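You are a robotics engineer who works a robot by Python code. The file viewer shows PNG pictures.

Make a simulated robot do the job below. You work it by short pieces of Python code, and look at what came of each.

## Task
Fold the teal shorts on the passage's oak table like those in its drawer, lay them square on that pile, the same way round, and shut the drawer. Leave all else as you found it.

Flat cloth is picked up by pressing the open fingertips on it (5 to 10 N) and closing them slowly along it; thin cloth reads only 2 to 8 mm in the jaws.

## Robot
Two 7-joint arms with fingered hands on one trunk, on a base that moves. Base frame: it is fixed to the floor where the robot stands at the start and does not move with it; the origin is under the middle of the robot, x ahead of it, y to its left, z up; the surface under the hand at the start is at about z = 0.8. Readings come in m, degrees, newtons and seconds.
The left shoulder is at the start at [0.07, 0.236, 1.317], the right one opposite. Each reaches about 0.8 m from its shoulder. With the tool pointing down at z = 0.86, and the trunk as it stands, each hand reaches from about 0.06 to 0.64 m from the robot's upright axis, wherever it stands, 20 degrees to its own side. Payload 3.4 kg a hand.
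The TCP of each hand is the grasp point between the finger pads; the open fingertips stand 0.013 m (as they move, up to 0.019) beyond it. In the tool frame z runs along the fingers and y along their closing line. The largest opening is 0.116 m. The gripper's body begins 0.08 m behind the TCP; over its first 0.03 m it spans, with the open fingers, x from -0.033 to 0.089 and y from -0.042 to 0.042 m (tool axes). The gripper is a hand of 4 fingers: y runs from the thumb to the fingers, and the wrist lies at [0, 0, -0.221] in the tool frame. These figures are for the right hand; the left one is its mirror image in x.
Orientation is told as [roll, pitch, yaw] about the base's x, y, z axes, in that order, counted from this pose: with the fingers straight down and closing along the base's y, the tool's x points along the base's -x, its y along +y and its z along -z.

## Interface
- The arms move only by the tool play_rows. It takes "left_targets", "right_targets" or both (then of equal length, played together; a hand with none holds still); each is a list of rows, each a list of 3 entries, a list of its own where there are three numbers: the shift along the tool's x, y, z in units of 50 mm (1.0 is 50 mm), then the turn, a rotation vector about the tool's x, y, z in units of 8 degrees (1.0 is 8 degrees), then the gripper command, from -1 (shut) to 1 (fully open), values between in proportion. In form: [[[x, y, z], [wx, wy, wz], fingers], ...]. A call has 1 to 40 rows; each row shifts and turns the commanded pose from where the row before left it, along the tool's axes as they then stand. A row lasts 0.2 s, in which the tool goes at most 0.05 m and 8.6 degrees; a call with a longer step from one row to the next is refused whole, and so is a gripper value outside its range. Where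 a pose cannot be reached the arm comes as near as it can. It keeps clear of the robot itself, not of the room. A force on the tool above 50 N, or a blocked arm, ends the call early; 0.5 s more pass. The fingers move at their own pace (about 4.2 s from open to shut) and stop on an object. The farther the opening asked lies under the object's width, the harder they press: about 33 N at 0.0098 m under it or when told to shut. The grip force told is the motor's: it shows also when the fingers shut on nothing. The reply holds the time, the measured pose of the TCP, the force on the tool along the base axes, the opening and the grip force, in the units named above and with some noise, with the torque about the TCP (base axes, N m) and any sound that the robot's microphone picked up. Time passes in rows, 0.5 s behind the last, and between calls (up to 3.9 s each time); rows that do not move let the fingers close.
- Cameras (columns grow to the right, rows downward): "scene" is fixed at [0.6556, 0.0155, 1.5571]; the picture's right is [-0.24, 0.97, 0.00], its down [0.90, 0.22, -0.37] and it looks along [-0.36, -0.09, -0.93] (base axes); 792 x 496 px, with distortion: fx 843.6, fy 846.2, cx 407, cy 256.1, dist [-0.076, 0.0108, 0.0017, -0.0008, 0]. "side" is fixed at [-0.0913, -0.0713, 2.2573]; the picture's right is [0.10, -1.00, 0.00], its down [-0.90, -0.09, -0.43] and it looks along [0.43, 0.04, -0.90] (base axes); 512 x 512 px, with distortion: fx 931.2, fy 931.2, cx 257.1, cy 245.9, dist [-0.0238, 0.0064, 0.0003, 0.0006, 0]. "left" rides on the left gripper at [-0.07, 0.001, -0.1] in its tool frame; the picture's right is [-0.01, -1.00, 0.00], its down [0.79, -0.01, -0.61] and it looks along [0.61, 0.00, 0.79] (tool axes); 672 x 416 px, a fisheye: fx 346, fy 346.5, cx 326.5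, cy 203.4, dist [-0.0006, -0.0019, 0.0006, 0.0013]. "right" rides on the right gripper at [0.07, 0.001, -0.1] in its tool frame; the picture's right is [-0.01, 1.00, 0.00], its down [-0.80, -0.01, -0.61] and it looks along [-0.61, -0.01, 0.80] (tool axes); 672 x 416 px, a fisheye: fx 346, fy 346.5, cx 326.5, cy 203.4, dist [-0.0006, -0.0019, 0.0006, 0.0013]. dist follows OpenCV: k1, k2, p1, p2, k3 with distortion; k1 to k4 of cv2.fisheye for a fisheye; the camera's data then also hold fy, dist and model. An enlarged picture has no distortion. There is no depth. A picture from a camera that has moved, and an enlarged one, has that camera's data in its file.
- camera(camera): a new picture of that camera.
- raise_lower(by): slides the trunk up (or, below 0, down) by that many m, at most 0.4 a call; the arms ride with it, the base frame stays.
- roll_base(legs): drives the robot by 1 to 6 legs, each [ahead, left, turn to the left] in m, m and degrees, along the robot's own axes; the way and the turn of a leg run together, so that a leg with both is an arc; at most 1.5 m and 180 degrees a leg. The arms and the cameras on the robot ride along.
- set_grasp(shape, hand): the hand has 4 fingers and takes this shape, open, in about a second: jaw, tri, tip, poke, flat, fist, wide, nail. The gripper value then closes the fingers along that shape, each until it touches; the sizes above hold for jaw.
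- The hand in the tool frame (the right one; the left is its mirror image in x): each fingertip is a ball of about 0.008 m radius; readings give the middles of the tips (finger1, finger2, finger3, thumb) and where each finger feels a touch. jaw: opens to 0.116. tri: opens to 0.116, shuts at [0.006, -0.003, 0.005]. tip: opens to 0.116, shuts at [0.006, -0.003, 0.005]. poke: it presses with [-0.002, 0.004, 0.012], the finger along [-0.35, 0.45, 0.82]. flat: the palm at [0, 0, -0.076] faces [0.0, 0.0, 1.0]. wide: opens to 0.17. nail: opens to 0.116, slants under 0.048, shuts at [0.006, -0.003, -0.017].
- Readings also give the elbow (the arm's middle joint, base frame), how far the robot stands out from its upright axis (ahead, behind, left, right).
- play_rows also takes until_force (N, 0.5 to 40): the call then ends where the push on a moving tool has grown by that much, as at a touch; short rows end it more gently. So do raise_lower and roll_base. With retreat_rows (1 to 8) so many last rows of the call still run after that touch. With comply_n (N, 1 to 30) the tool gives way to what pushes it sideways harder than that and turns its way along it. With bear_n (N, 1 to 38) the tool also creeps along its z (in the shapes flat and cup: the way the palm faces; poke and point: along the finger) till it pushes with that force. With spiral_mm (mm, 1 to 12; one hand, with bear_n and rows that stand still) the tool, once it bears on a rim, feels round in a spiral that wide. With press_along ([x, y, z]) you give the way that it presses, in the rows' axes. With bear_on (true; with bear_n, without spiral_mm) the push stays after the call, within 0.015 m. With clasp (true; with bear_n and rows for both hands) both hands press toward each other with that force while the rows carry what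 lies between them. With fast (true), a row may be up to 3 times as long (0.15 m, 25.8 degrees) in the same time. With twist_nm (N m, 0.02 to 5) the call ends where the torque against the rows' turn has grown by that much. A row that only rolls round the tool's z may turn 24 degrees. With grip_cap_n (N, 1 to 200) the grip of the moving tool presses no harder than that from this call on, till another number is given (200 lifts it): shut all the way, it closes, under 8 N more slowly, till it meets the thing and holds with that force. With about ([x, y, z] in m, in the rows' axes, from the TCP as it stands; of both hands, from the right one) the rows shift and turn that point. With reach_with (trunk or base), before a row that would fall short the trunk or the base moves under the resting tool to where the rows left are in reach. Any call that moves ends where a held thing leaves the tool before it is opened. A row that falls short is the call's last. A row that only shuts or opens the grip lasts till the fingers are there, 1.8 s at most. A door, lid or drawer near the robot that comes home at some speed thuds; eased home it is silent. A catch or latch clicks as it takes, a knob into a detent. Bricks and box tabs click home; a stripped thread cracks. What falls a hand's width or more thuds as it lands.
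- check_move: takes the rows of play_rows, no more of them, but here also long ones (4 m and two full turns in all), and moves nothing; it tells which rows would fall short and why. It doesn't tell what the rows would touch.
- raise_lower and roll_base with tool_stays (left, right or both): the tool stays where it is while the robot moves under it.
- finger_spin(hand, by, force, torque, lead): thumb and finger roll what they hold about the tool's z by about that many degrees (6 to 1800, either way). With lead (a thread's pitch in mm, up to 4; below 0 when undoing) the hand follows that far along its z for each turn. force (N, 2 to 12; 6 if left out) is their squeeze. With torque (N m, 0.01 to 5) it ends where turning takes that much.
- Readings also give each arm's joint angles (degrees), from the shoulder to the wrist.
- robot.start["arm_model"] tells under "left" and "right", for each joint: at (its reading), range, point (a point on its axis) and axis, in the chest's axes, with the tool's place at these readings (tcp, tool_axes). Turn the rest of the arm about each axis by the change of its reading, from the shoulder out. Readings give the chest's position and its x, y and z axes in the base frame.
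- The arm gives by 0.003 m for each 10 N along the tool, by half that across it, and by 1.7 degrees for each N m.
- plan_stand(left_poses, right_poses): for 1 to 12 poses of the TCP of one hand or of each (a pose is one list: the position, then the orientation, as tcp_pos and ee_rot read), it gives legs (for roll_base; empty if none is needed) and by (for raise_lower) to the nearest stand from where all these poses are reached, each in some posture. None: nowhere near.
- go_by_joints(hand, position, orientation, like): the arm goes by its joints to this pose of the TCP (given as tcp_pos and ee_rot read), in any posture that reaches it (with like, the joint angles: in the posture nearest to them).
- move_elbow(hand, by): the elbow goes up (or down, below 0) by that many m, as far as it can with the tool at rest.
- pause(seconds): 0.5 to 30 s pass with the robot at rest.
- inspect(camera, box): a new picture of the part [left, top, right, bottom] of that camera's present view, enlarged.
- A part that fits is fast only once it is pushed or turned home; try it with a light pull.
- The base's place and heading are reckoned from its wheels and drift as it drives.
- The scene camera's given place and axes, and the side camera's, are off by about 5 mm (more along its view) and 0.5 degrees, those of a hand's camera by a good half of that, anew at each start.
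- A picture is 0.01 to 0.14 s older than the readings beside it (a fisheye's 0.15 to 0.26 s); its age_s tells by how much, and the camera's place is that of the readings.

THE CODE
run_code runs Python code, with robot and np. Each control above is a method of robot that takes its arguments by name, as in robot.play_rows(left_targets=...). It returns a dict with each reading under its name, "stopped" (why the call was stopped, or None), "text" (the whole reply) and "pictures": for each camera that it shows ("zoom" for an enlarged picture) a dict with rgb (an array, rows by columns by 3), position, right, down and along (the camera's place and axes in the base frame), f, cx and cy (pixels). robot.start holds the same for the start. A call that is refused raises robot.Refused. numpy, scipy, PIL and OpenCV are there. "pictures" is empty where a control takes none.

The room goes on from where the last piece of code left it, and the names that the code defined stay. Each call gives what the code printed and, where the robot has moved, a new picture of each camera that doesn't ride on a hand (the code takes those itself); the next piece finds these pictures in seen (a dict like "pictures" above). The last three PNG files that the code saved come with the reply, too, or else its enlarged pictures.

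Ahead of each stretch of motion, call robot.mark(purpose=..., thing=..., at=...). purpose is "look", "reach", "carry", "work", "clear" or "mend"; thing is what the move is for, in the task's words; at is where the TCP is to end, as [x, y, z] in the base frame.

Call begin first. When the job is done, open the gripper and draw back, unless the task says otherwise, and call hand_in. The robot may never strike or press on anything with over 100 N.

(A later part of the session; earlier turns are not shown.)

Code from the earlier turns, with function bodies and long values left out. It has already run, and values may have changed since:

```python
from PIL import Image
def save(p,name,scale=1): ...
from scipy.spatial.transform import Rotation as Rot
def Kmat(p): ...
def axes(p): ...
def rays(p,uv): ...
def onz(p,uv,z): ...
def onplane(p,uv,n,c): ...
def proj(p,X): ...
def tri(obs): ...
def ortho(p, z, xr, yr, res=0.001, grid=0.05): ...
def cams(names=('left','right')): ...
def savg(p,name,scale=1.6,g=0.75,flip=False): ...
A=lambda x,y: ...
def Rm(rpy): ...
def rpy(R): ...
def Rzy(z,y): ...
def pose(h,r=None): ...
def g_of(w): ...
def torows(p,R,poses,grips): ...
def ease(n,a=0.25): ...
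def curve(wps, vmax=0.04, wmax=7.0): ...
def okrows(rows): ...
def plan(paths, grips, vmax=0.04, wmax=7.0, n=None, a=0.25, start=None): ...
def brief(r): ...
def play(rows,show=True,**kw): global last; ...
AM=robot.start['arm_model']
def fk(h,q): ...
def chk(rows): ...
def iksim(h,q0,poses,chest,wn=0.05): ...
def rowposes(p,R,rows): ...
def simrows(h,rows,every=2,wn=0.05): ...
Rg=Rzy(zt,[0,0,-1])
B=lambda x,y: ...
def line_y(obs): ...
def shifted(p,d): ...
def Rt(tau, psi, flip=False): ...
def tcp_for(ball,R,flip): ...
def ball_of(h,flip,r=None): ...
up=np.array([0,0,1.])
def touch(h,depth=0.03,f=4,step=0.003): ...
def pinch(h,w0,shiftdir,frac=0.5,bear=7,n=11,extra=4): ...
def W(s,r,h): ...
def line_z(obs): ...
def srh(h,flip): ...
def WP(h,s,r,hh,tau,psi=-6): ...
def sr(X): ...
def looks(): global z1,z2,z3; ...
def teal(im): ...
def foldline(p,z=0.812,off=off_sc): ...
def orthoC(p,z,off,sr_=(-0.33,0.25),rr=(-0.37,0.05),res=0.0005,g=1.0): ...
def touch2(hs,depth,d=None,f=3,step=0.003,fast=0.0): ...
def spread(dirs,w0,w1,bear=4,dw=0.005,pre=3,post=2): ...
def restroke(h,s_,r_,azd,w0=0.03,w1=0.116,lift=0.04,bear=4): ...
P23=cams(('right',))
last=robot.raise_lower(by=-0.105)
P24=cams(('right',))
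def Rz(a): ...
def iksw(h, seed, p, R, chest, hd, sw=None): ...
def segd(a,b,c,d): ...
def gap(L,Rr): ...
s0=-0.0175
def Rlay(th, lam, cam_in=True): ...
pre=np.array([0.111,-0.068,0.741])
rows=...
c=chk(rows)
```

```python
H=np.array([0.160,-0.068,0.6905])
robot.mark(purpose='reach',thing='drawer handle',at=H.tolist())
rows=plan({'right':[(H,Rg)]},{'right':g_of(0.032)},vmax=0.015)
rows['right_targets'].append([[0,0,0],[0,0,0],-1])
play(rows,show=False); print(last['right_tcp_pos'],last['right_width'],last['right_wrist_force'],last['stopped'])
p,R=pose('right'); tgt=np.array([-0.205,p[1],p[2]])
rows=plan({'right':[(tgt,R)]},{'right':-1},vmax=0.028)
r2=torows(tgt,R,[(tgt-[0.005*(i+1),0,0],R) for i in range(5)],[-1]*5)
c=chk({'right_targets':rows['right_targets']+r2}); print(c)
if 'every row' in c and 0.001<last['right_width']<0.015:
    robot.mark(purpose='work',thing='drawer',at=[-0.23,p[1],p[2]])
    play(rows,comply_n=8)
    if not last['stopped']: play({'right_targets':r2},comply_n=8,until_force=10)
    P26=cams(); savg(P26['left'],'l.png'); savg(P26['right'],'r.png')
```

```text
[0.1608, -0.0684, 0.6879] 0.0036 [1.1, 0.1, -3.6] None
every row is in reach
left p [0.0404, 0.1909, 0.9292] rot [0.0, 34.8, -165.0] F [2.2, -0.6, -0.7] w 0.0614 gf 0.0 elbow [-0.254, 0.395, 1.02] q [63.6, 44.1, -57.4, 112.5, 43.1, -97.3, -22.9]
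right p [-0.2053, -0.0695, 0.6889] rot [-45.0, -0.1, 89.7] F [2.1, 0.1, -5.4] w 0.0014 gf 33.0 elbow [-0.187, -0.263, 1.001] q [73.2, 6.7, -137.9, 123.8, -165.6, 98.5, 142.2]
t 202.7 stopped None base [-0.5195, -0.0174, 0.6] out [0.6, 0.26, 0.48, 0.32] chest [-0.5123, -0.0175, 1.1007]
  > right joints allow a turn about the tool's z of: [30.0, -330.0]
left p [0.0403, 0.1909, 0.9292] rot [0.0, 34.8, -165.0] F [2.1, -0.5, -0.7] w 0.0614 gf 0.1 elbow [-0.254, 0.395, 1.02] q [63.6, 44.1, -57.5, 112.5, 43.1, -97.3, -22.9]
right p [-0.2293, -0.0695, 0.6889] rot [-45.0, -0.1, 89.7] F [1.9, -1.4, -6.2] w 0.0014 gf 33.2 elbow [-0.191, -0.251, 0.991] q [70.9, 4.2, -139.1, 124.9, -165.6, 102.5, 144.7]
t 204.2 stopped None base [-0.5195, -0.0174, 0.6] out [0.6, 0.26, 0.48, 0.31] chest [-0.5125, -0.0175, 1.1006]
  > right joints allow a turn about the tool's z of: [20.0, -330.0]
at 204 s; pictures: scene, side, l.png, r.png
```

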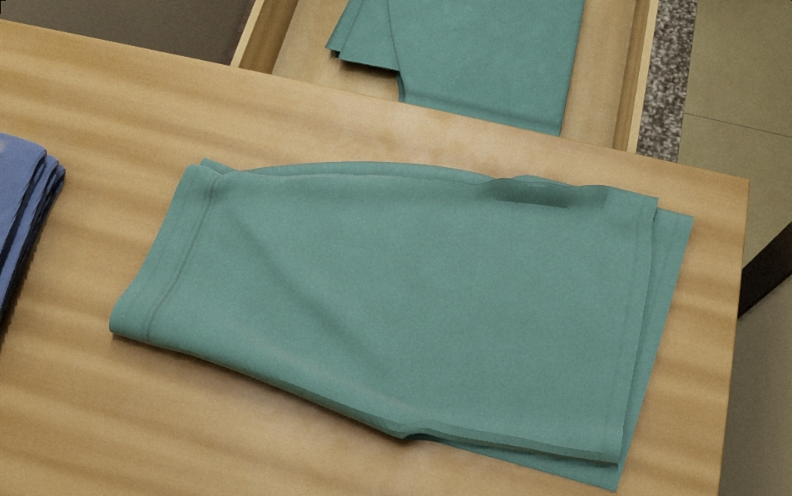

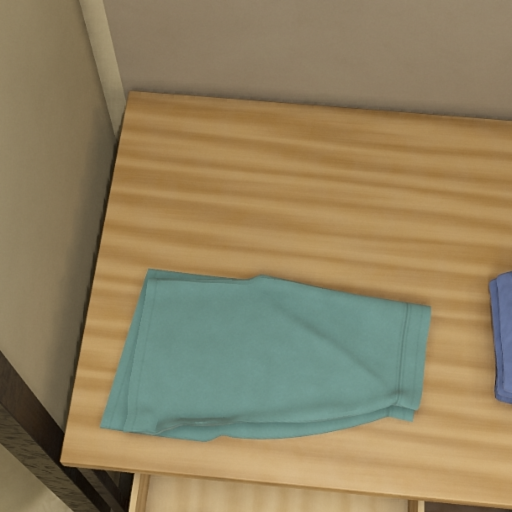

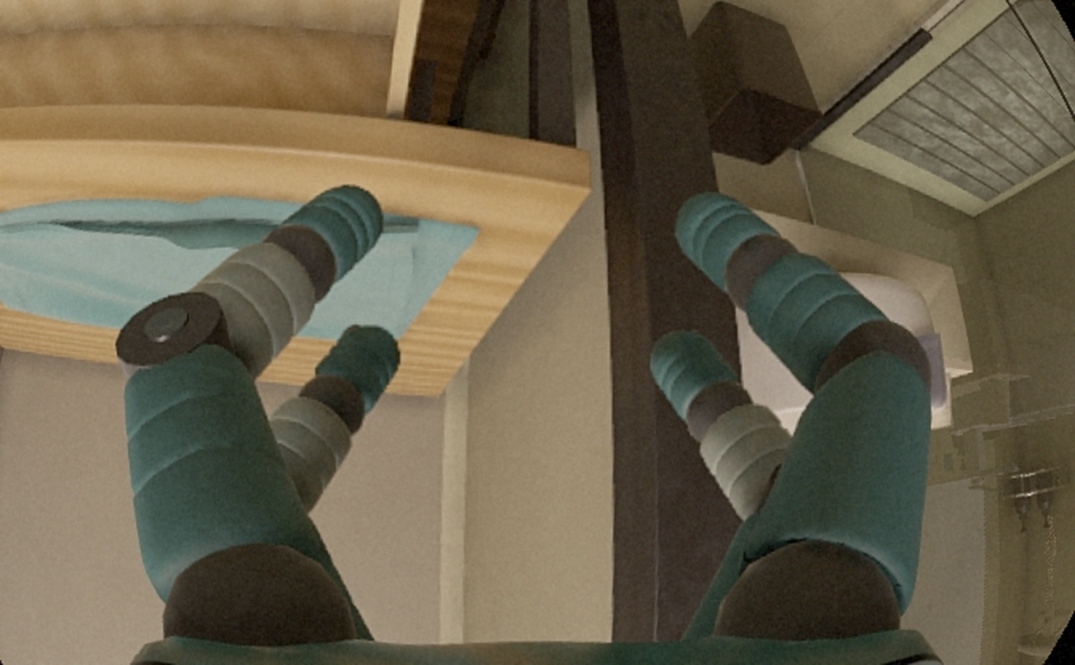

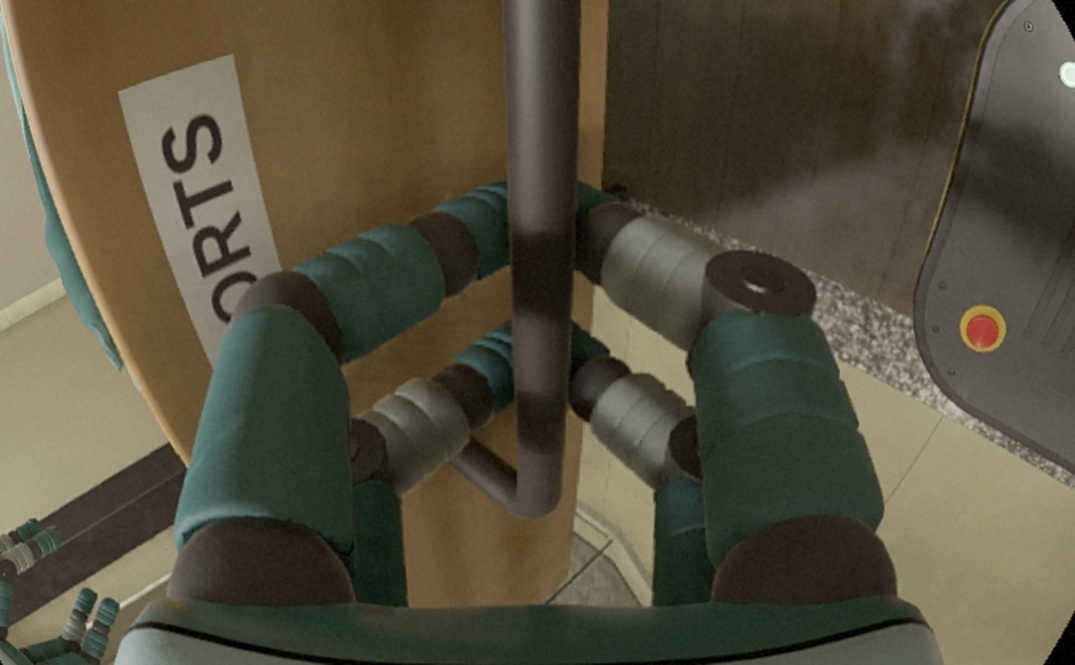

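```python
S26=dict(seen)
ST=np.array([-0.225,0.035,-28.0])
def virt(p,R,st=None):
    # a world pose as seen from stand st, told from the present stand
    st=ST if st is None else st; b=np.array(last['robot x, y, heading']); M=Rz(b[2]-st[2])
    return M@(np.asarray(p)-[st[0],st[1],0])+[b[0],b[1],0], M@R
tauL,tauR=18,36
RLp=Rt(tauL,-6,True); RRp=Rt(tauR,-6,True)
pLp=tcp_for(W(s0,-0.062,0.002),RLp,True); pRp=tcp_for(W(s0,-0.252,0.002),RRp,True); print(pLp,pRp)
vL=virt(pLp+[-0.01,0,0.055],RLp); vR=virt(pRp+[-0.01,-0.01,0.055],RRp); print(vL[0],vR[0])
p,R=pose('right'); q1=p+[-0.009,0,0.004]
ra=torows(p,R,[(p+(q1-p)*u,R) for u in [0,0.1,0.35,0.65,0.9,1]],[g_of(0.032)]*6)
st={'right':(q1,R),'left':pose('left')}
rb=plan({'right':[(q1+[-0.028,0,0.034],Rg),(q1+[-0.015,0.0,0.125],Rot.from_euler('y',12,degrees=True).as_matrix()@Rg),vR],'left':[vL]},{'right':lambda u:g_of(0.032 if u<0.2 else 0.062),'left':g_of(0.062)},start=st,vmax=0.035)
rows={'right_targets':ra+rb['right_targets'],'left_targets':[[[0,0,0],[0,0,0],g_of(0.062)]]*6+rb['left_targets']}
ext={'left_targets':torows(*vL,[virt(pLp+[0,0,0.03],RLp),virt(pLp,RLp)],[0,0]),'right_targets':torows(*vR,[virt(pRp+[0,0,0.03],RRp),virt(pRp,RRp)],[0,0])}
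print(len(rows['left_targets']),chk({k:rows[k]+ext[k] for k in rows}))
o=simrows('right',rows['right_targets'],3); o=simrows('left',rows['left_targets'],5)
```

```text
[ 0.502  -0.0258  0.8206] [ 0.3089 -0.0058  0.8252]
[0.1391 0.2725 0.8756] [-0.0352  0.1888  0.8802]
30 right hand would fall short: row 10, 11, 12, 13, 14, 15, 16, 17, 18, 19, 20, 21, 22, 23, 24 (row 10: the arm would meet the robot's body; short by 0.021 m and 2.0 degrees; the last pose is in reach with the trunk moved by -0.05 m; with reach_with the robot looks for a place from which the rows are in reach)
0 [  73.    3. -140.  125. -164.  101.  146.] 0.0 [-0.191 -0.247  0.998]
3 [  72.    2. -140.  125. -164.  102.  147.] 0.0 [-0.191 -0.243  0.997]
6 [  72.    1. -140.  127. -163.  104.  148.] 0.0 [-0.192 -0.238  0.997]
9 [  78.    0. -134.  138. -153.  109.  149.] 0.0 [-0.182 -0.234  1.027]
12 [  96.   11. -117.  144. -131.   97.  135.] 0.0294 [-0.173 -0.278  1.116]
15 [ 107.    9. -117.  144. -126.   88.  114.] 0.015 [-0.181 -0.271  1.171]
18 [ 114.    7. -116.  139. -123.   79.   90.] 0.0 [-0.19  -0.26   1.202]
21 [ 115.    3. -114.  126. -120.   71.   61.] 0.0 [-0.192 -0.241  1.206]
24 [ 111.   -4. -112.  106. -116.   65.   29.] 0.0 [-0.189 -0.207  1.187]
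27 [ 103.  -12. -109.   84. -113.   63.   -0.] 0.0 [-0.189 -0.168  1.152]
29 [  99.  -15. -106.   76. -113.   63.  -10.] 0.0 [-0.191 -0.154  1.135]
0 [ 65.  46. -59. 112.  44. -96. -22.] 0.0 [-0.25   0.397  1.026]
5 [ 72.  48. -68. 112.  49. -93. -18.] 0.0 [-0.25   0.405  1.049]
10 [ 77.  49. -74. 107.  53. -88. -19.] 0.0 [-0.248  0.406  1.065]
15 [ 81.  47. -78.  97.  59. -85. -23.] 0.0 [-0.241  0.4    1.073]
20 [ 82.  44. -80.  84.  63. -82. -29.] 0.0 [-0.23   0.388  1.077]
25 [ 83.  38. -81.  70.  68. -81. -37.] 0.0 [-0.215  0.367  1.078]
29 [ 83.  36. -81.  63.  69. -81. -40.] 0.0 [-0.208  0.356  1.078]
at 204 s; pictures: scene, side
```

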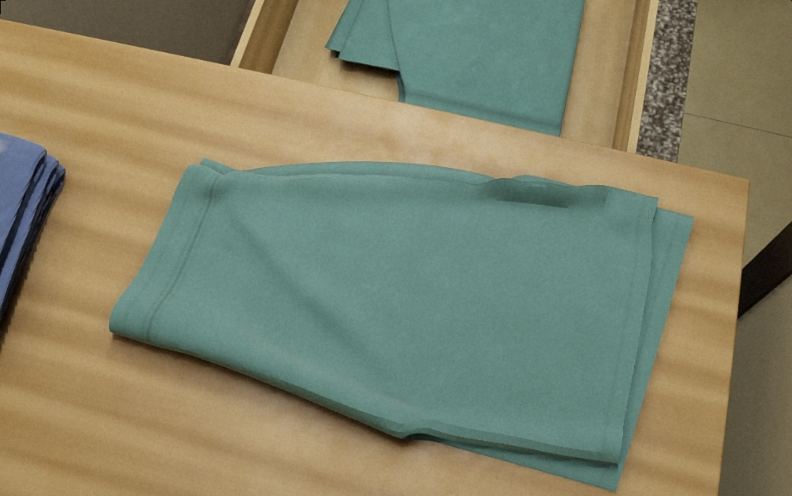

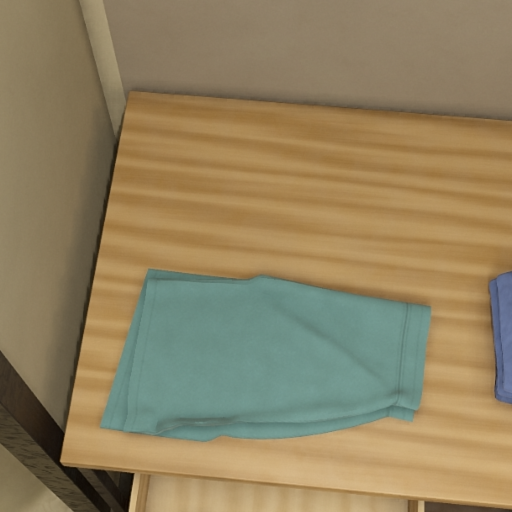

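```python
q2=q1+[-0.017,0,0.015]
rows={'right_targets':ra+torows(q1,R,[(q1+(q2-q1)*u,R) for u in (0.3,0.7,1)],[g_of(0.032)]*3)}
c=chk(rows); print(c)
if 'every row' in c:
    robot.mark(purpose='clear',thing='drawer handle',at=(q2+[0,0,0.125]).tolist())
    play(rows)
    P27=cams(('right',)); savg(P27['right'],'r.png')
```

```text
every row is in reach
left p [0.0398, 0.1914, 0.9294] rot [0.1, 34.8, -164.9] F [1.9, -0.3, -0.8] w 0.0614 gf 0.0 elbow [-0.254, 0.394, 1.02] q [63.5, 44.0, -57.5, 112.3, 43.1, -97.2, -22.9]
right p [-0.2576, -0.0685, 0.7107] rot [-44.9, 0.0, 89.7] F [-0.9, -0.3, -0.5] w 0.0316 gf 0.1 elbow [-0.193, -0.237, 0.989] q [70.4, 1.2, -138.4, 129.6, -162.9, 108.9, 147.3]
t 207.9 stopped None base [-0.5195, -0.0174, 0.6] out [0.6, 0.26, 0.48, 0.3] chest [-0.5138, -0.017, 1.1012]
  > right joints allow a turn about the tool's z of: [20.0, -340.0]
at 208 s; pictures: scene, side, r.png
```

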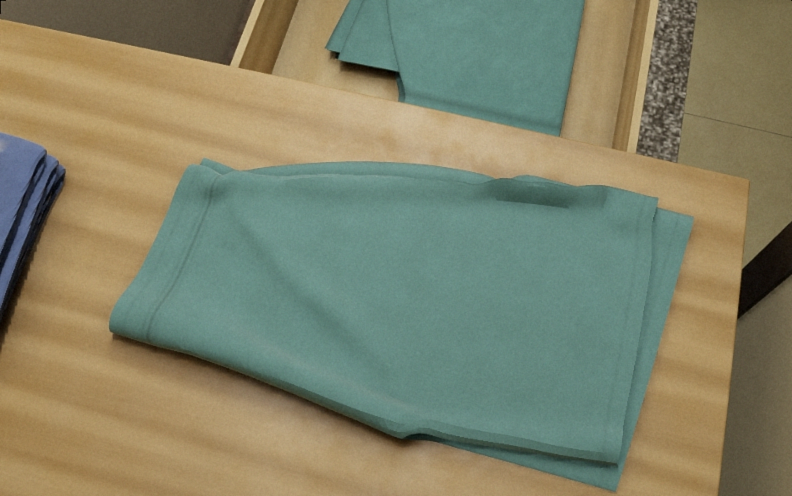

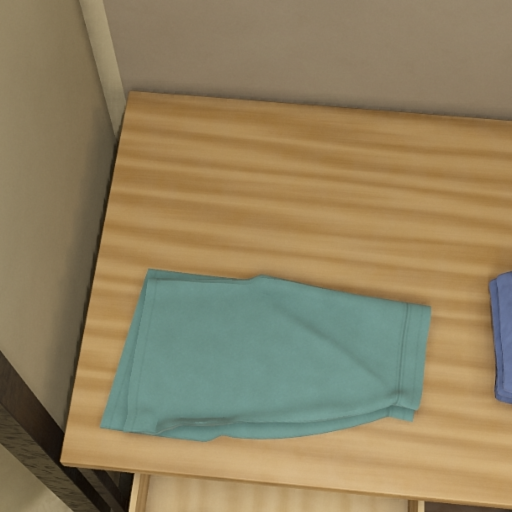

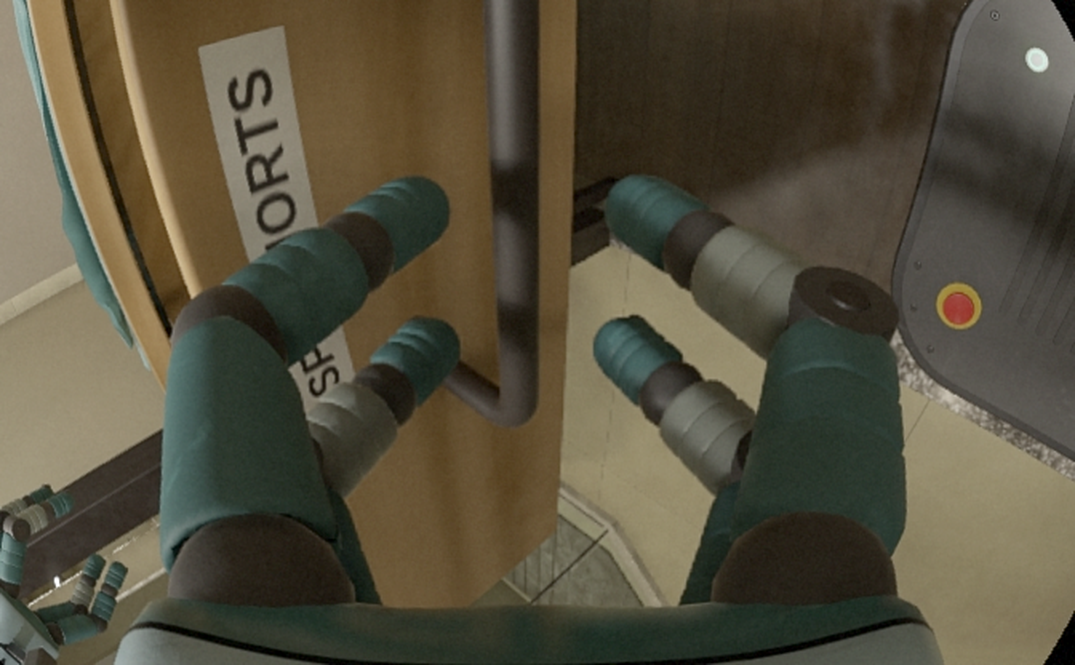

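```python
last=robot.raise_lower(by=0.11); print(last['stopped'],last['right_tcp_pos'])
hz=np.array([0,0,0.115])
vL=virt(pLp+hz+[-0.008,0,0],RLp); vR=virt(pRp+hz+[-0.008,-0.005,0],RRp)
p,R=pose('right')
rows=plan({'right':[(p+[0.09,0.02,0.03],Rot.from_euler('z',15,degrees=True).as_matrix()@R),vR],'left':[vL]},{'right':g_of(0.062),'left':g_of(0.062)},vmax=0.035)
ext={'left_targets':torows(*vL,[virt(pLp+hz-0.01*up,RLp)],[0]),'right_targets':torows(*vR,[virt(pRp+hz-0.01*up,RRp)],[0])}
c=chk({k:rows[k]+ext[k] for k in rows}); print(len(rows['left_targets']),c)
o=simrows('right',rows['right_targets'],3); o=simrows('left',rows['left_targets'],5)
if 'every row' in c:
    robot.mark(purpose='reach',thing='teal shorts, at the cross-fold line',at=pLp.tolist())
    play(rows); GR={'right':g_of(0.062),'left':g_of(0.062)}
    P28=cams(); savg(P28['left'],'l.png'); savg(P28['right'],'r.png')
```

```text
None [-0.2569, -0.0686, 0.82]
20 every row is in reach
0 [  74.    1. -139.  130. -162.  105.  146.] 0.0 [-0.19  -0.239  1.116]
3 [  88.    8. -139.  131. -164.   86.  136.] 0.0008 [-0.174 -0.272  1.183]
6 [  96.   11. -133.  127. -159.   73.  110.] 0.0 [-0.174 -0.284  1.22 ]
9 [  99.    9. -127.  118. -148.   64.   81.] 0.0 [-0.174 -0.271  1.239]
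12 [ 100.    2. -121.  106. -136.   58.   50.] 0.0 [-0.174 -0.238  1.246]
15 [  98.   -8. -115.   89. -124.   58.   17.] 0.0 [-0.18  -0.19   1.236]
18 [  92.  -16. -110.   74. -120.   61.   -6.] 0.0 [-0.191 -0.15   1.213]
19 [  91.  -17. -108.   72. -121.   62.   -9.] 0.0 [-0.193 -0.145  1.207]
0 [ 64.  45. -59. 112.  44. -96. -22.] 0.0 [-0.252  0.398  1.135]
5 [ 70.  46. -67. 102.  50. -89. -23.] 0.0 [-0.248  0.4    1.151]
10 [ 73.  44. -72.  88.  55. -83. -28.] 0.0 [-0.237  0.389  1.157]
15 [ 74.  38. -74.  70.  60. -79. -37.] 0.0 [-0.22   0.365  1.156]
19 [ 75.  34. -75.  60.  62. -77. -41.] 0.0 [-0.21   0.348  1.156]
left p [0.1413, 0.2734, 0.9374] rot [0.2, 18.4, -157.3] F [1.2, -0.2, -0.9] w 0.0614 gf 0.1 elbow [-0.216, 0.339, 1.127] q [66.9, 30.2, -57.8, 61.0, 49.8, -83.6, -44.6]
right p [-0.0365, 0.1952, 0.9413] rot [0.1, 36.1, -157.0] F [-0.6, -0.5, -0.6] w 0.0616 gf 0.1 elbow [-0.196, -0.136, 1.241] q [99.8, -19.1, -115.8, 74.4, -112.4, 55.8, -4.2]
t 215.2 stopped None base [-0.5195, -0.0174, 0.6] out [0.71, 0.26, 0.43, 0.3] chest [-0.5124, -0.016, 1.2105]
  > left joints allow a turn about the tool's z of: [130.0, -240.0]
  > right joints allow a turn about the tool's z of: [200.0, -70.0]
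at 215 s; pictures: scene, side, l.png, r.png
```

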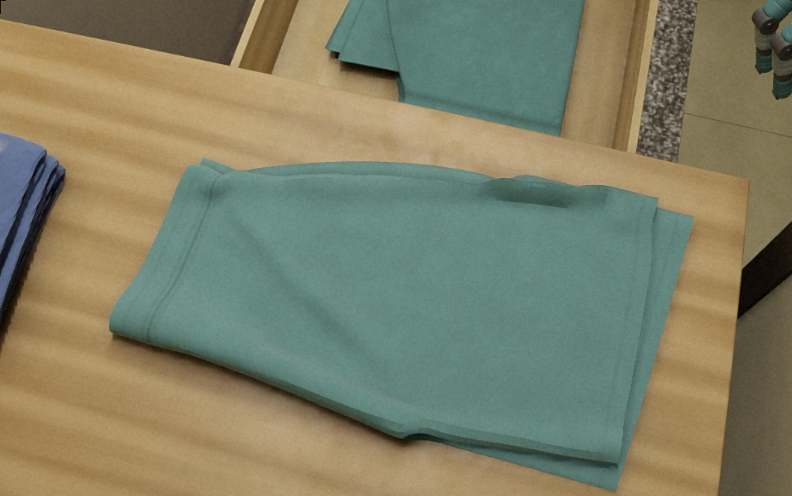

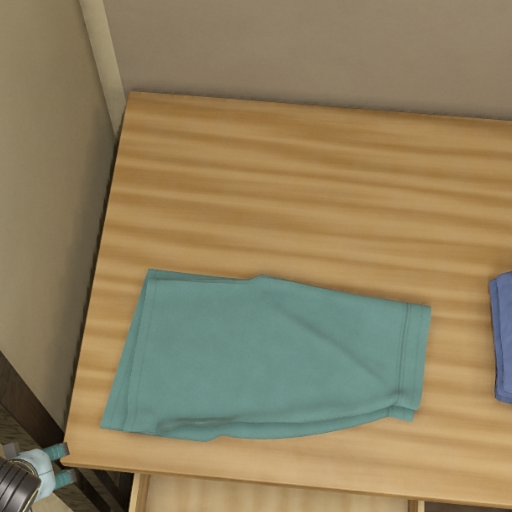

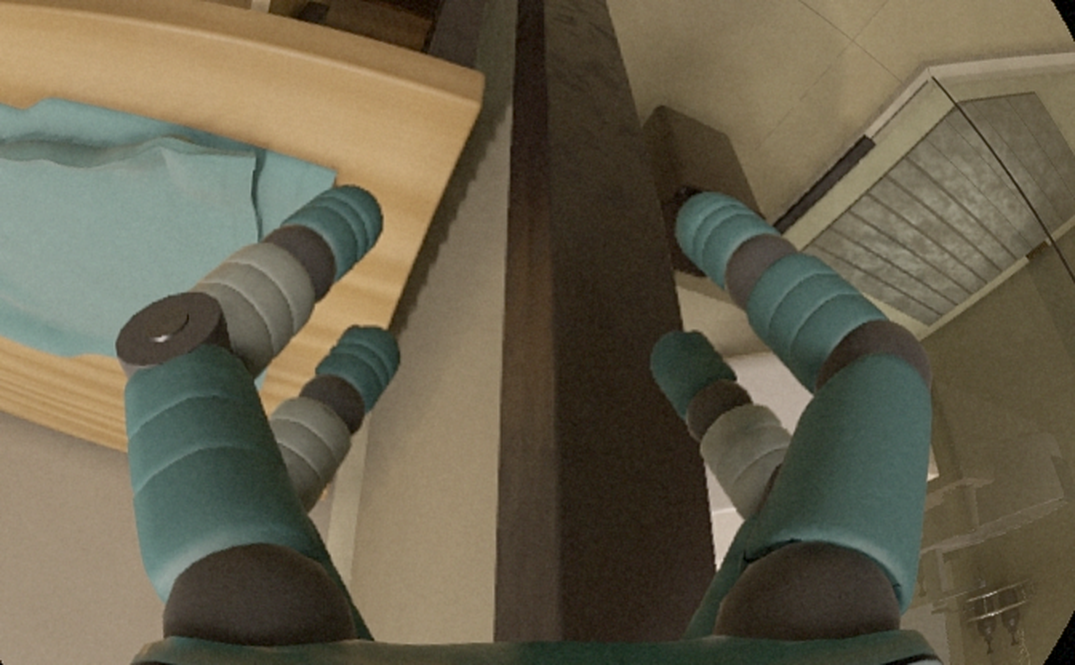

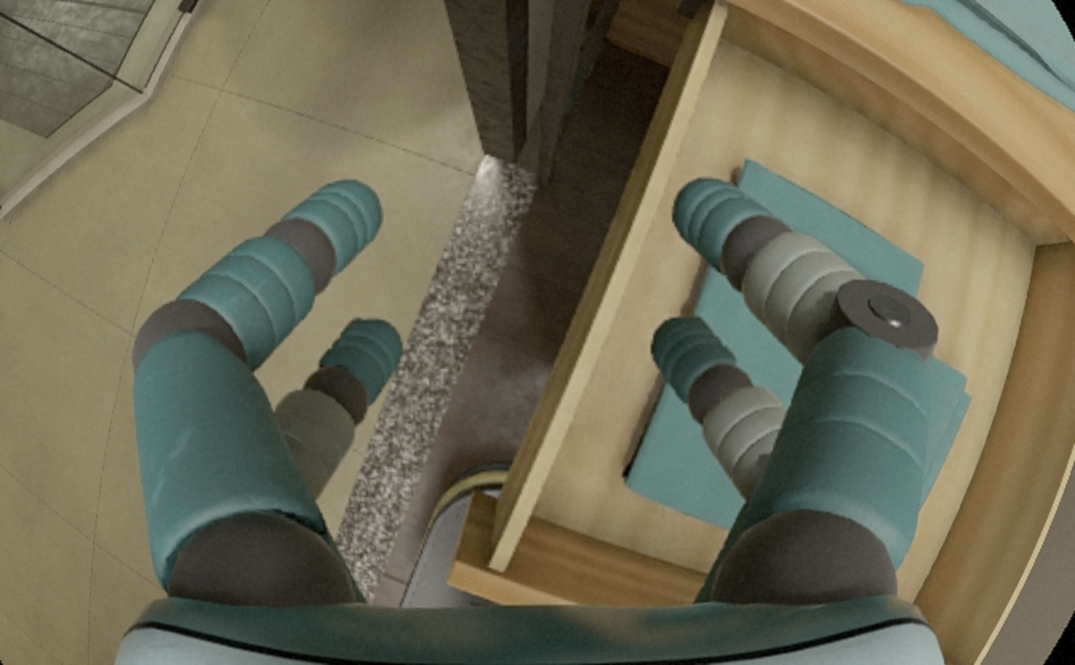

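```python
b=np.array(last['robot x, y, heading'])
for z in (0.235,0.255): print('column corners',z,(onz(P23['right'],[B(657,363),B(750,289)],z)-[b[0],b[1],0]).round(3))
robot.mark(purpose='reach',thing='teal shorts, at the cross-fold line',at=pLp.tolist())
last=robot.roll_base(legs=[[0,0,float(ST[2]-b[2])]]); brief(last)
P29=cams()
r=robot.inspect(camera='right',box=[170,0,530,360]); zP=r['pictures']['zoom']; savg(zP,'z.png',1.6,1)
Image.fromarray(np.hstack([ortho(P29['right'],0.667,(-0.25,0.22),(-0.35,0.2),0.001),ortho(P28['right'],0.667,(-0.25,0.22),(-0.35,0.2),0.001)])).save('a.png')
```

```text
column corners 0.235 [[-0.071  0.11   0.235]
 [-0.055 -0.109  0.235]]
column corners 0.255 [[-0.054  0.102  0.255]
 [-0.038 -0.111  0.255]]
left p [0.201, -0.0728, 0.9371] rot [0.1, 18.2, 174.4] F [0.5, -1.1, 0.1] w 0.0614 gf 0.1 elbow [-0.083, 0.153, 1.127] q [67.0, 30.1, -57.8, 60.7, 49.8, -83.6, -44.8]
right p [0.0072, -0.0572, 0.9412] rot [0.1, 36.1, 174.7] F [-1.1, -0.1, -0.5] w 0.0616 gf 0.0 elbow [-0.291, -0.273, 1.24] q [99.7, -19.2, -115.8, 74.4, -112.4, 55.8, -4.2]
t 217.1 stopped None base [-0.5159, -0.0176, -27.6] out [0.71, 0.26, 0.43, 0.3] chest [-0.5118, -0.0174, 1.2105]
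at 217 s; pictures: scene, side, z.png, a.png
```

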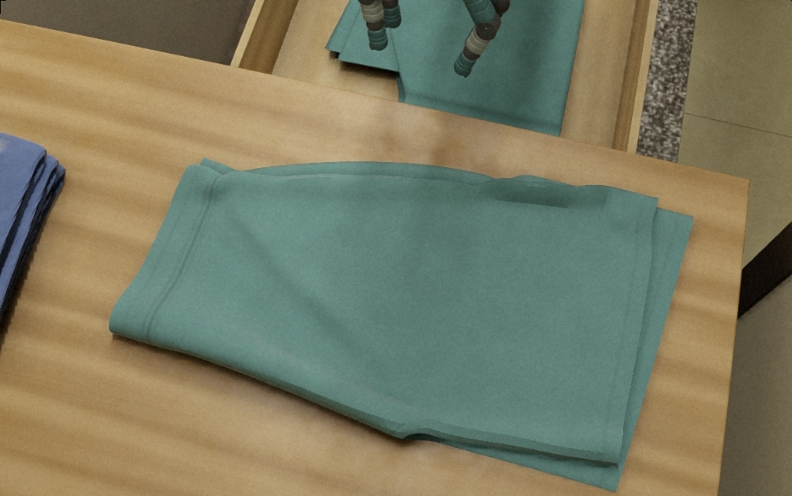

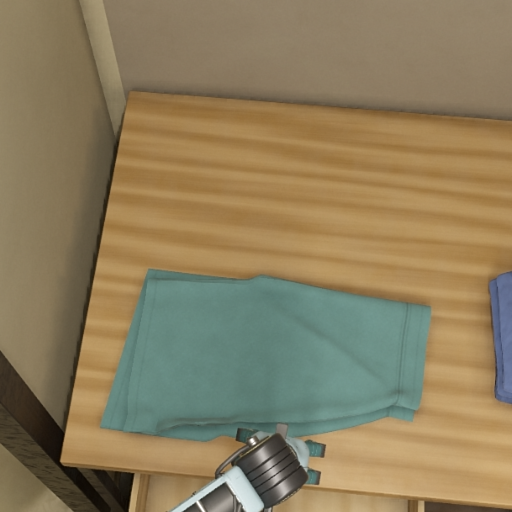

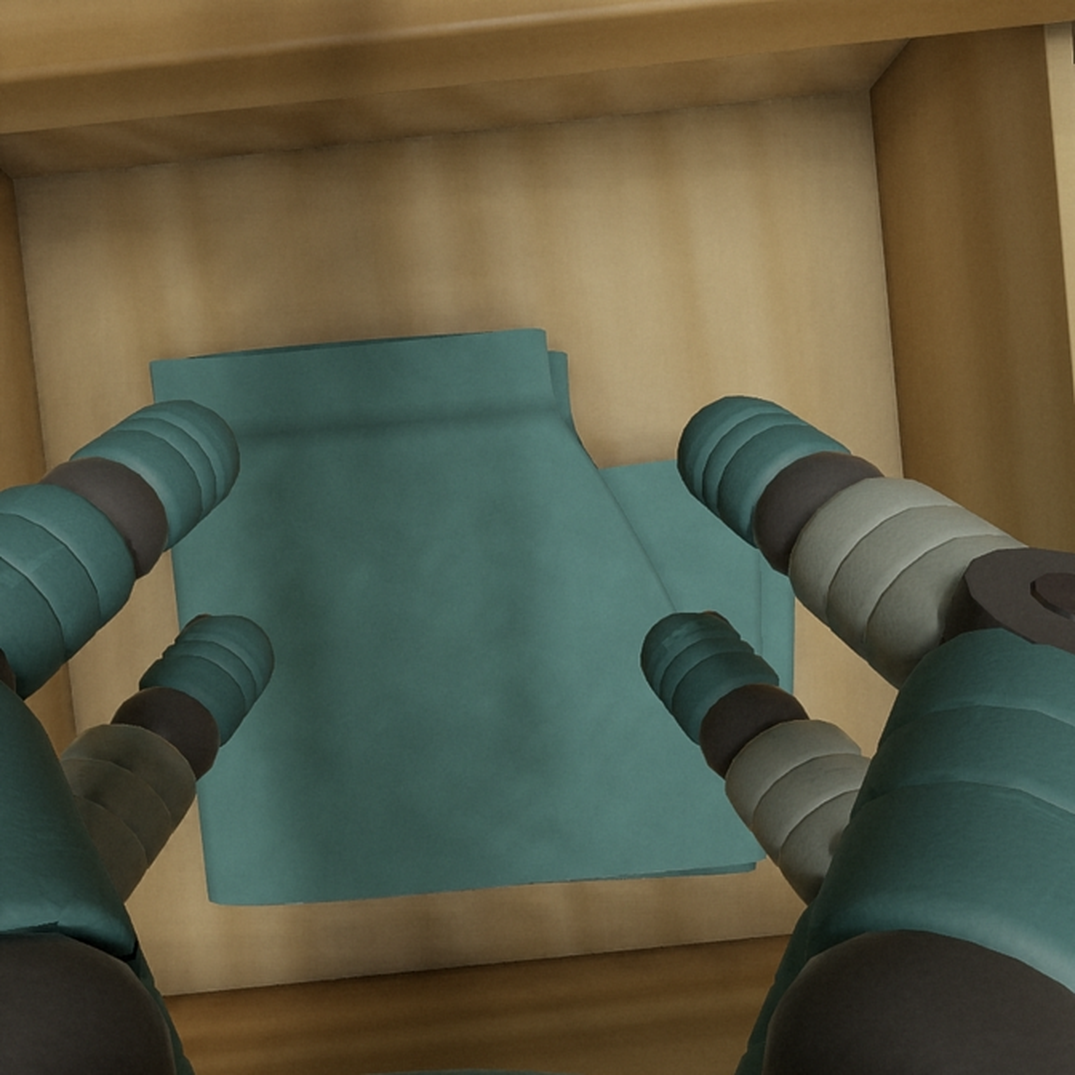

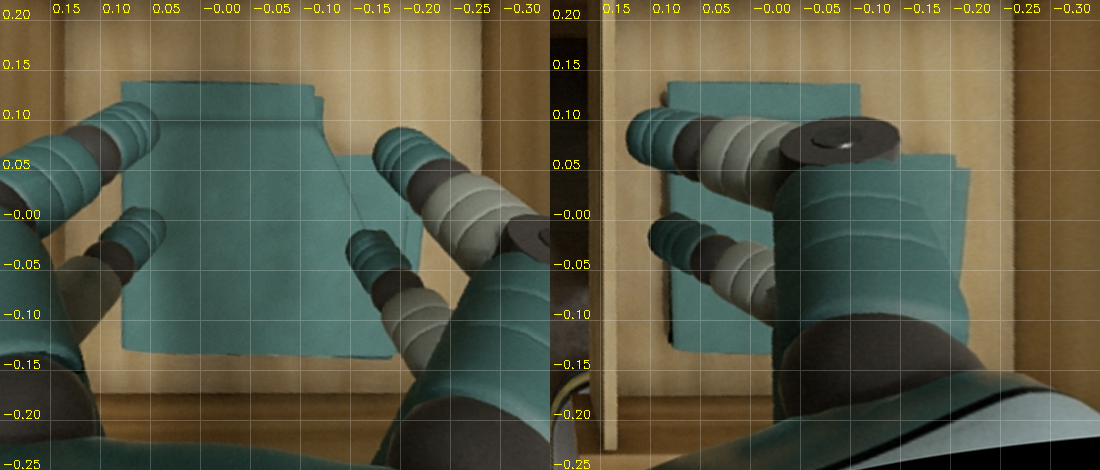

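```python
print('pile',tri([(zP,B(150,361)),(P28['right'],B(747,159))]),tri([(zP,B(545,329)),(P28['right'],B(924,264))]),tri([(zP,B(210,903)),(P28['right'],B(625,484))]))
def legto(x,y,hd=None):
    b=np.array(last['robot x, y, heading']); dh=0 if hd is None else hd-b[2]
    d=Rz(-(b[2]+dh/2))@np.array([x-b[0],y-b[1],0]); k=1 if abs(dh)<1e-6 else np.radians(dh/2)/np.sin(np.radians(dh/2))
    return [float(d[0]*k),float(d[1]*k),float(dh)]
last=robot.roll_base(legs=[legto(-0.25,0.035)]); brief(last)
P30=cams(); savg(P30['left'],'l.png')
Image.fromarray(orthoC(P30['right'],0.807,np.zeros(3))).save('a.png')
Image.fromarray(orthoC(P30['left'],0.807,np.zeros(3))).save('b.png')
```

```text
pile (array([0.1406, 0.0803, 0.6614]), [0.0001, 0.0001]) (array([ 0.1386, -0.1158,  0.6588]), [0.0014, 0.0014]) (array([-0.1277,  0.0772,  0.6689]), [0.001, 0.001])
left p [0.4759, -0.0236, 0.9376] rot [0.1, 18.3, 174.4] F [1.2, -1.2, 0.5] w 0.0614 gf 0.1 elbow [0.193, 0.203, 1.127] q [67.0, 30.1, -57.8, 60.8, 49.8, -83.6, -44.7]
right p [0.2822, -0.0082, 0.9417] rot [0.1, 36.1, 174.7] F [-1.3, -0.5, -0.2] w 0.0616 gf 0.1 elbow [-0.015, -0.223, 1.241] q [99.8, -19.1, -115.8, 74.5, -112.4, 55.8, -4.1]
t 219.8 stopped None base [-0.2418, 0.0306, -27.7] out [0.71, 0.26, 0.43, 0.3] chest [-0.237, 0.0321, 1.2105]
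at 220 s; pictures: scene, side, l.png, a.png, b.png
```

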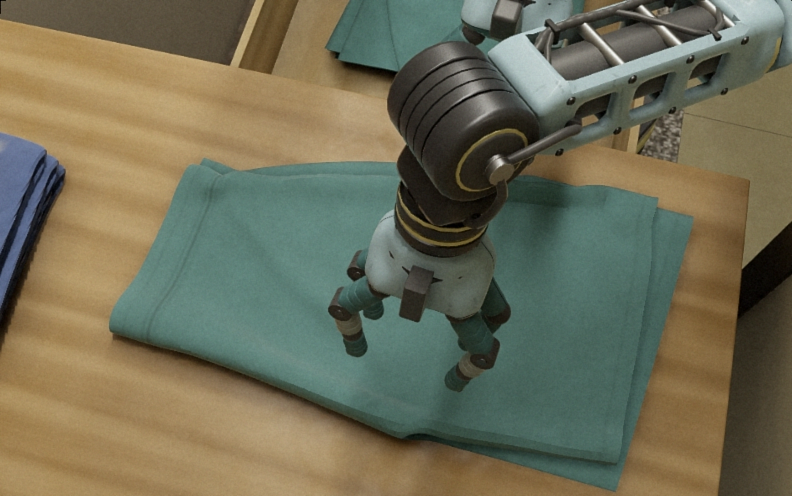

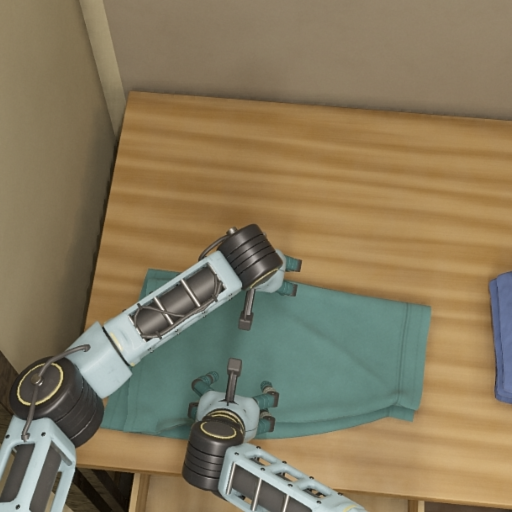

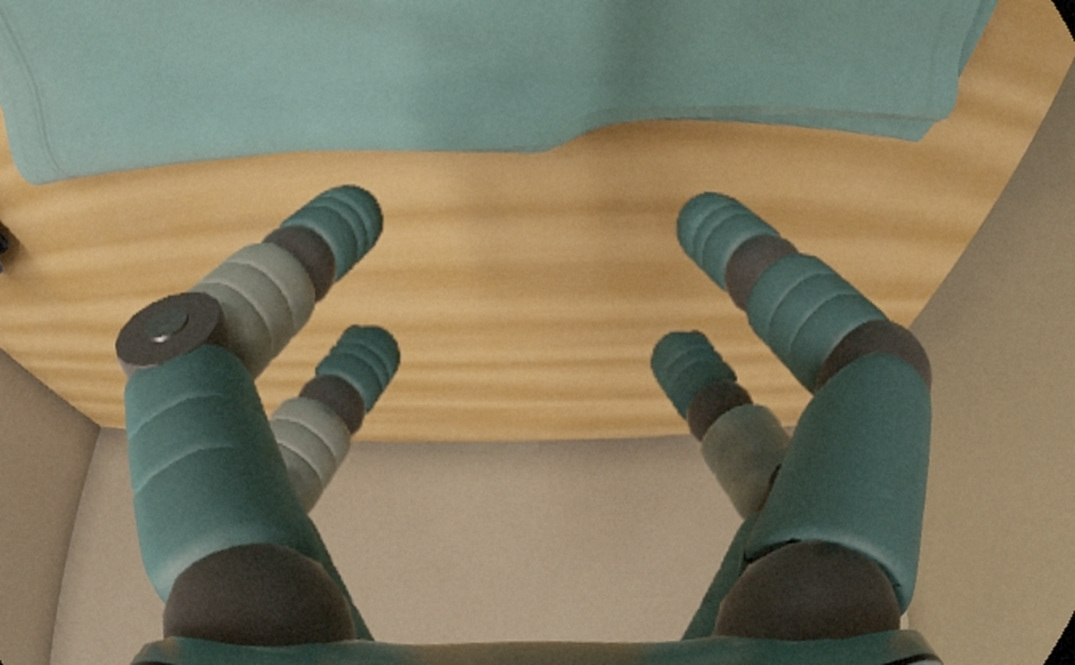

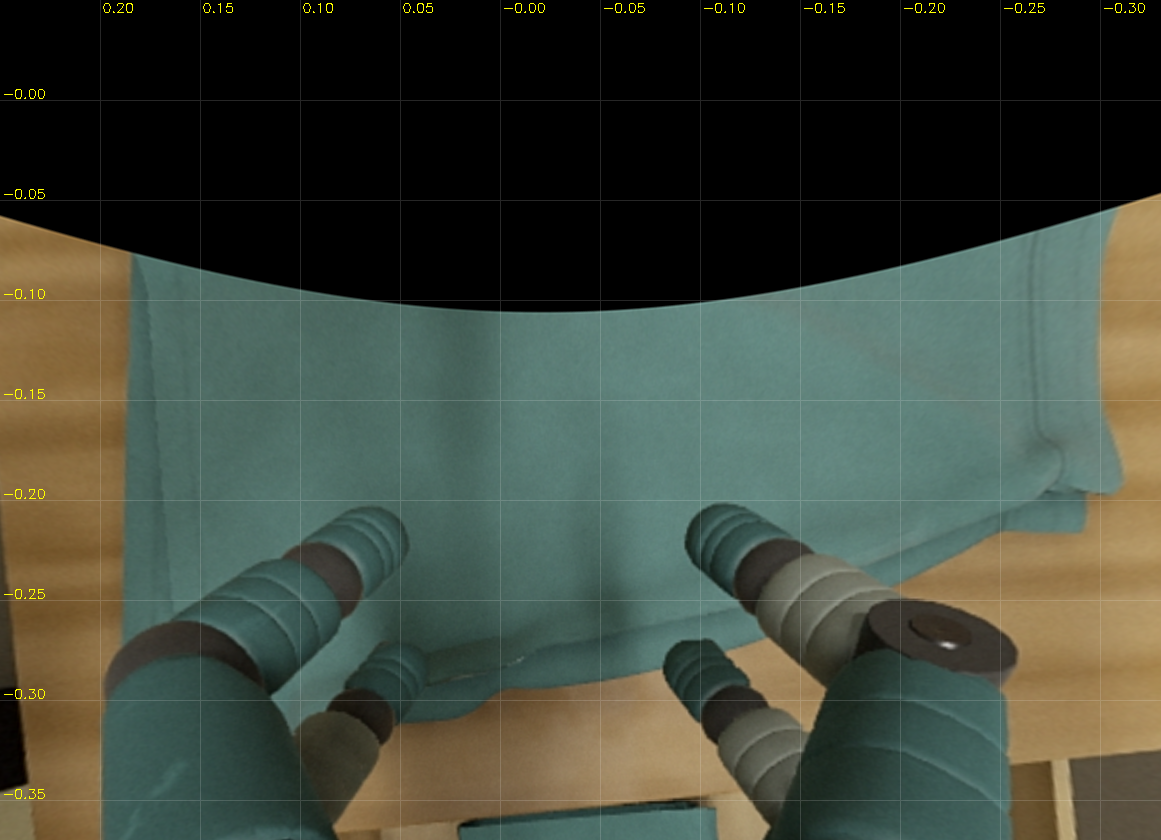

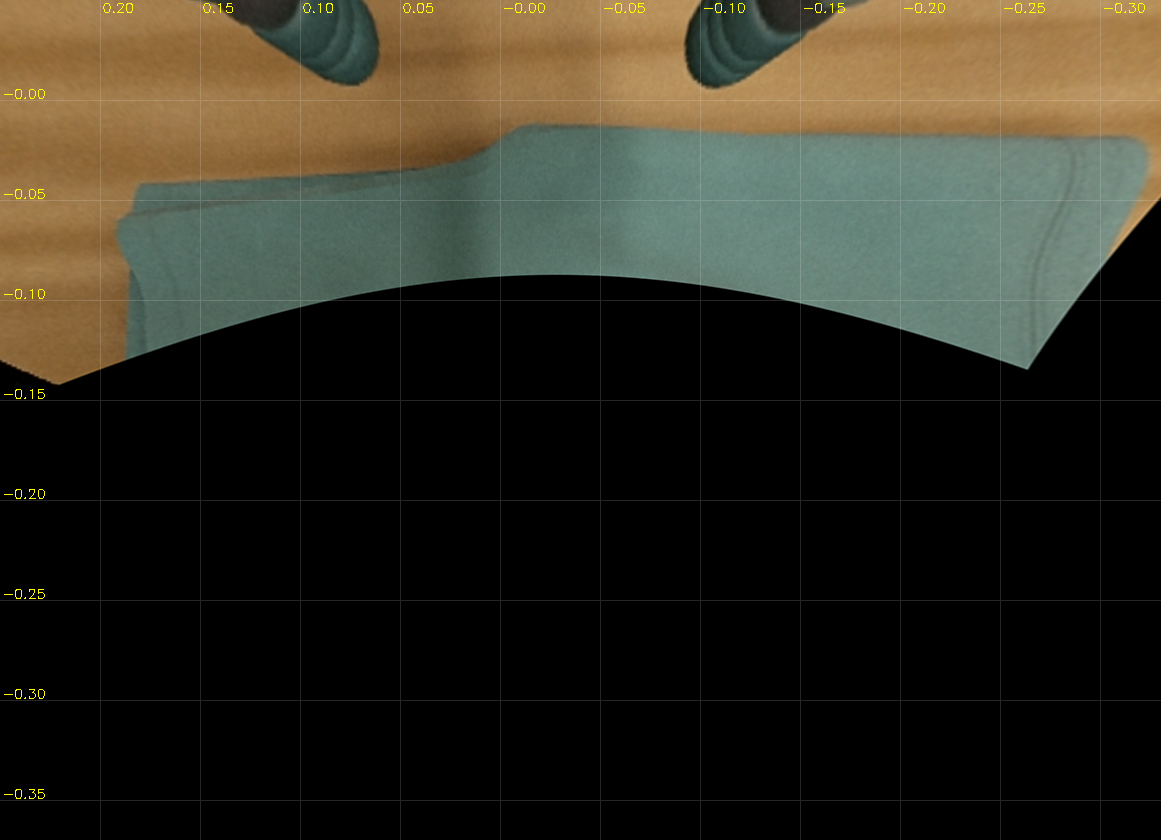

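```python
s0=-0.017
pLp=tcp_for(W(s0,-0.064,0.002),RLp,True); pRp=tcp_for(W(s0,-0.251,0.002),RRp,True)
robot.mark(purpose='reach',thing='teal shorts, at the cross-fold line',at=pLp.tolist())
last=robot.raise_lower(by=-0.08); print(last['stopped'],last['chest position'])
rows=plan({'left':[(pLp+0.028*up,RLp)],'right':[(pRp+0.028*up,RRp)]},GR,vmax=0.012)
ext={'left_targets':torows(pLp+0.028*up,RLp,[(pLp,RLp)],[0]),'right_targets':torows(pRp+0.028*up,RRp,[(pRp,RRp)],[0])}
c=chk({k:rows[k]+ext[k] for k in rows}); print(c)
if 'every row' in c:
    play(rows,show=False)
    touch2(('left','right'),0.036,f=3.5,fast=0.009)
    print(srh('left',True),srh('right',True))
    P31=cams(); savg(P31['left'],'l.png'); savg(P31['right'],'r.png')
```

```text
None [-0.2369, 0.0322, 1.1303]
every row is in reach
left p [0.5005, -0.0252, 0.823] rot [0.2, 17.9, 173.9] F [0.1, -0.6, 1.6] w 0.0616 gf 0.0 elbow [0.19, 0.171, 1.046] q [68.1, 23.3, -57.8, 44.3, 48.9, -76.2, -52.2]
right p [0.3106, -0.0047, 0.8275] rot [0.1, 35.9, 174.1] F [-1.1, -0.3, 1.8] w 0.0616 gf 0.0 elbow [-0.014, -0.207, 1.104] q [86.5, -22.5, -111.7, 59.7, -119.8, 57.0, -13.2]
t 224.9 stopped stopped in row 8 (left hand): the force on the tool changed by as much as was asked; the commanded pose now lies on the row's line, as far along as the tool got base [-0.2418, 0.0306, -27.7] out [0.73, 0.26, 0.4, 0.3] chest [-0.2373, 0.0323, 1.1295]
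  > left joints allow a turn about the tool's z of: [120.0, -240.0]
  > right joints allow a turn about the tool's z of: [200.0, -160.0]
  > stopped in row 8 (left hand): the force on the tool changed by as much as was asked; the commanded pose now lies on the row's line, as far along as the tool got
[-0.017 -0.064  0.004] [-0.016 -0.25   0.004]
at 225 s; pictures: scene, side, l.png, r.png
```

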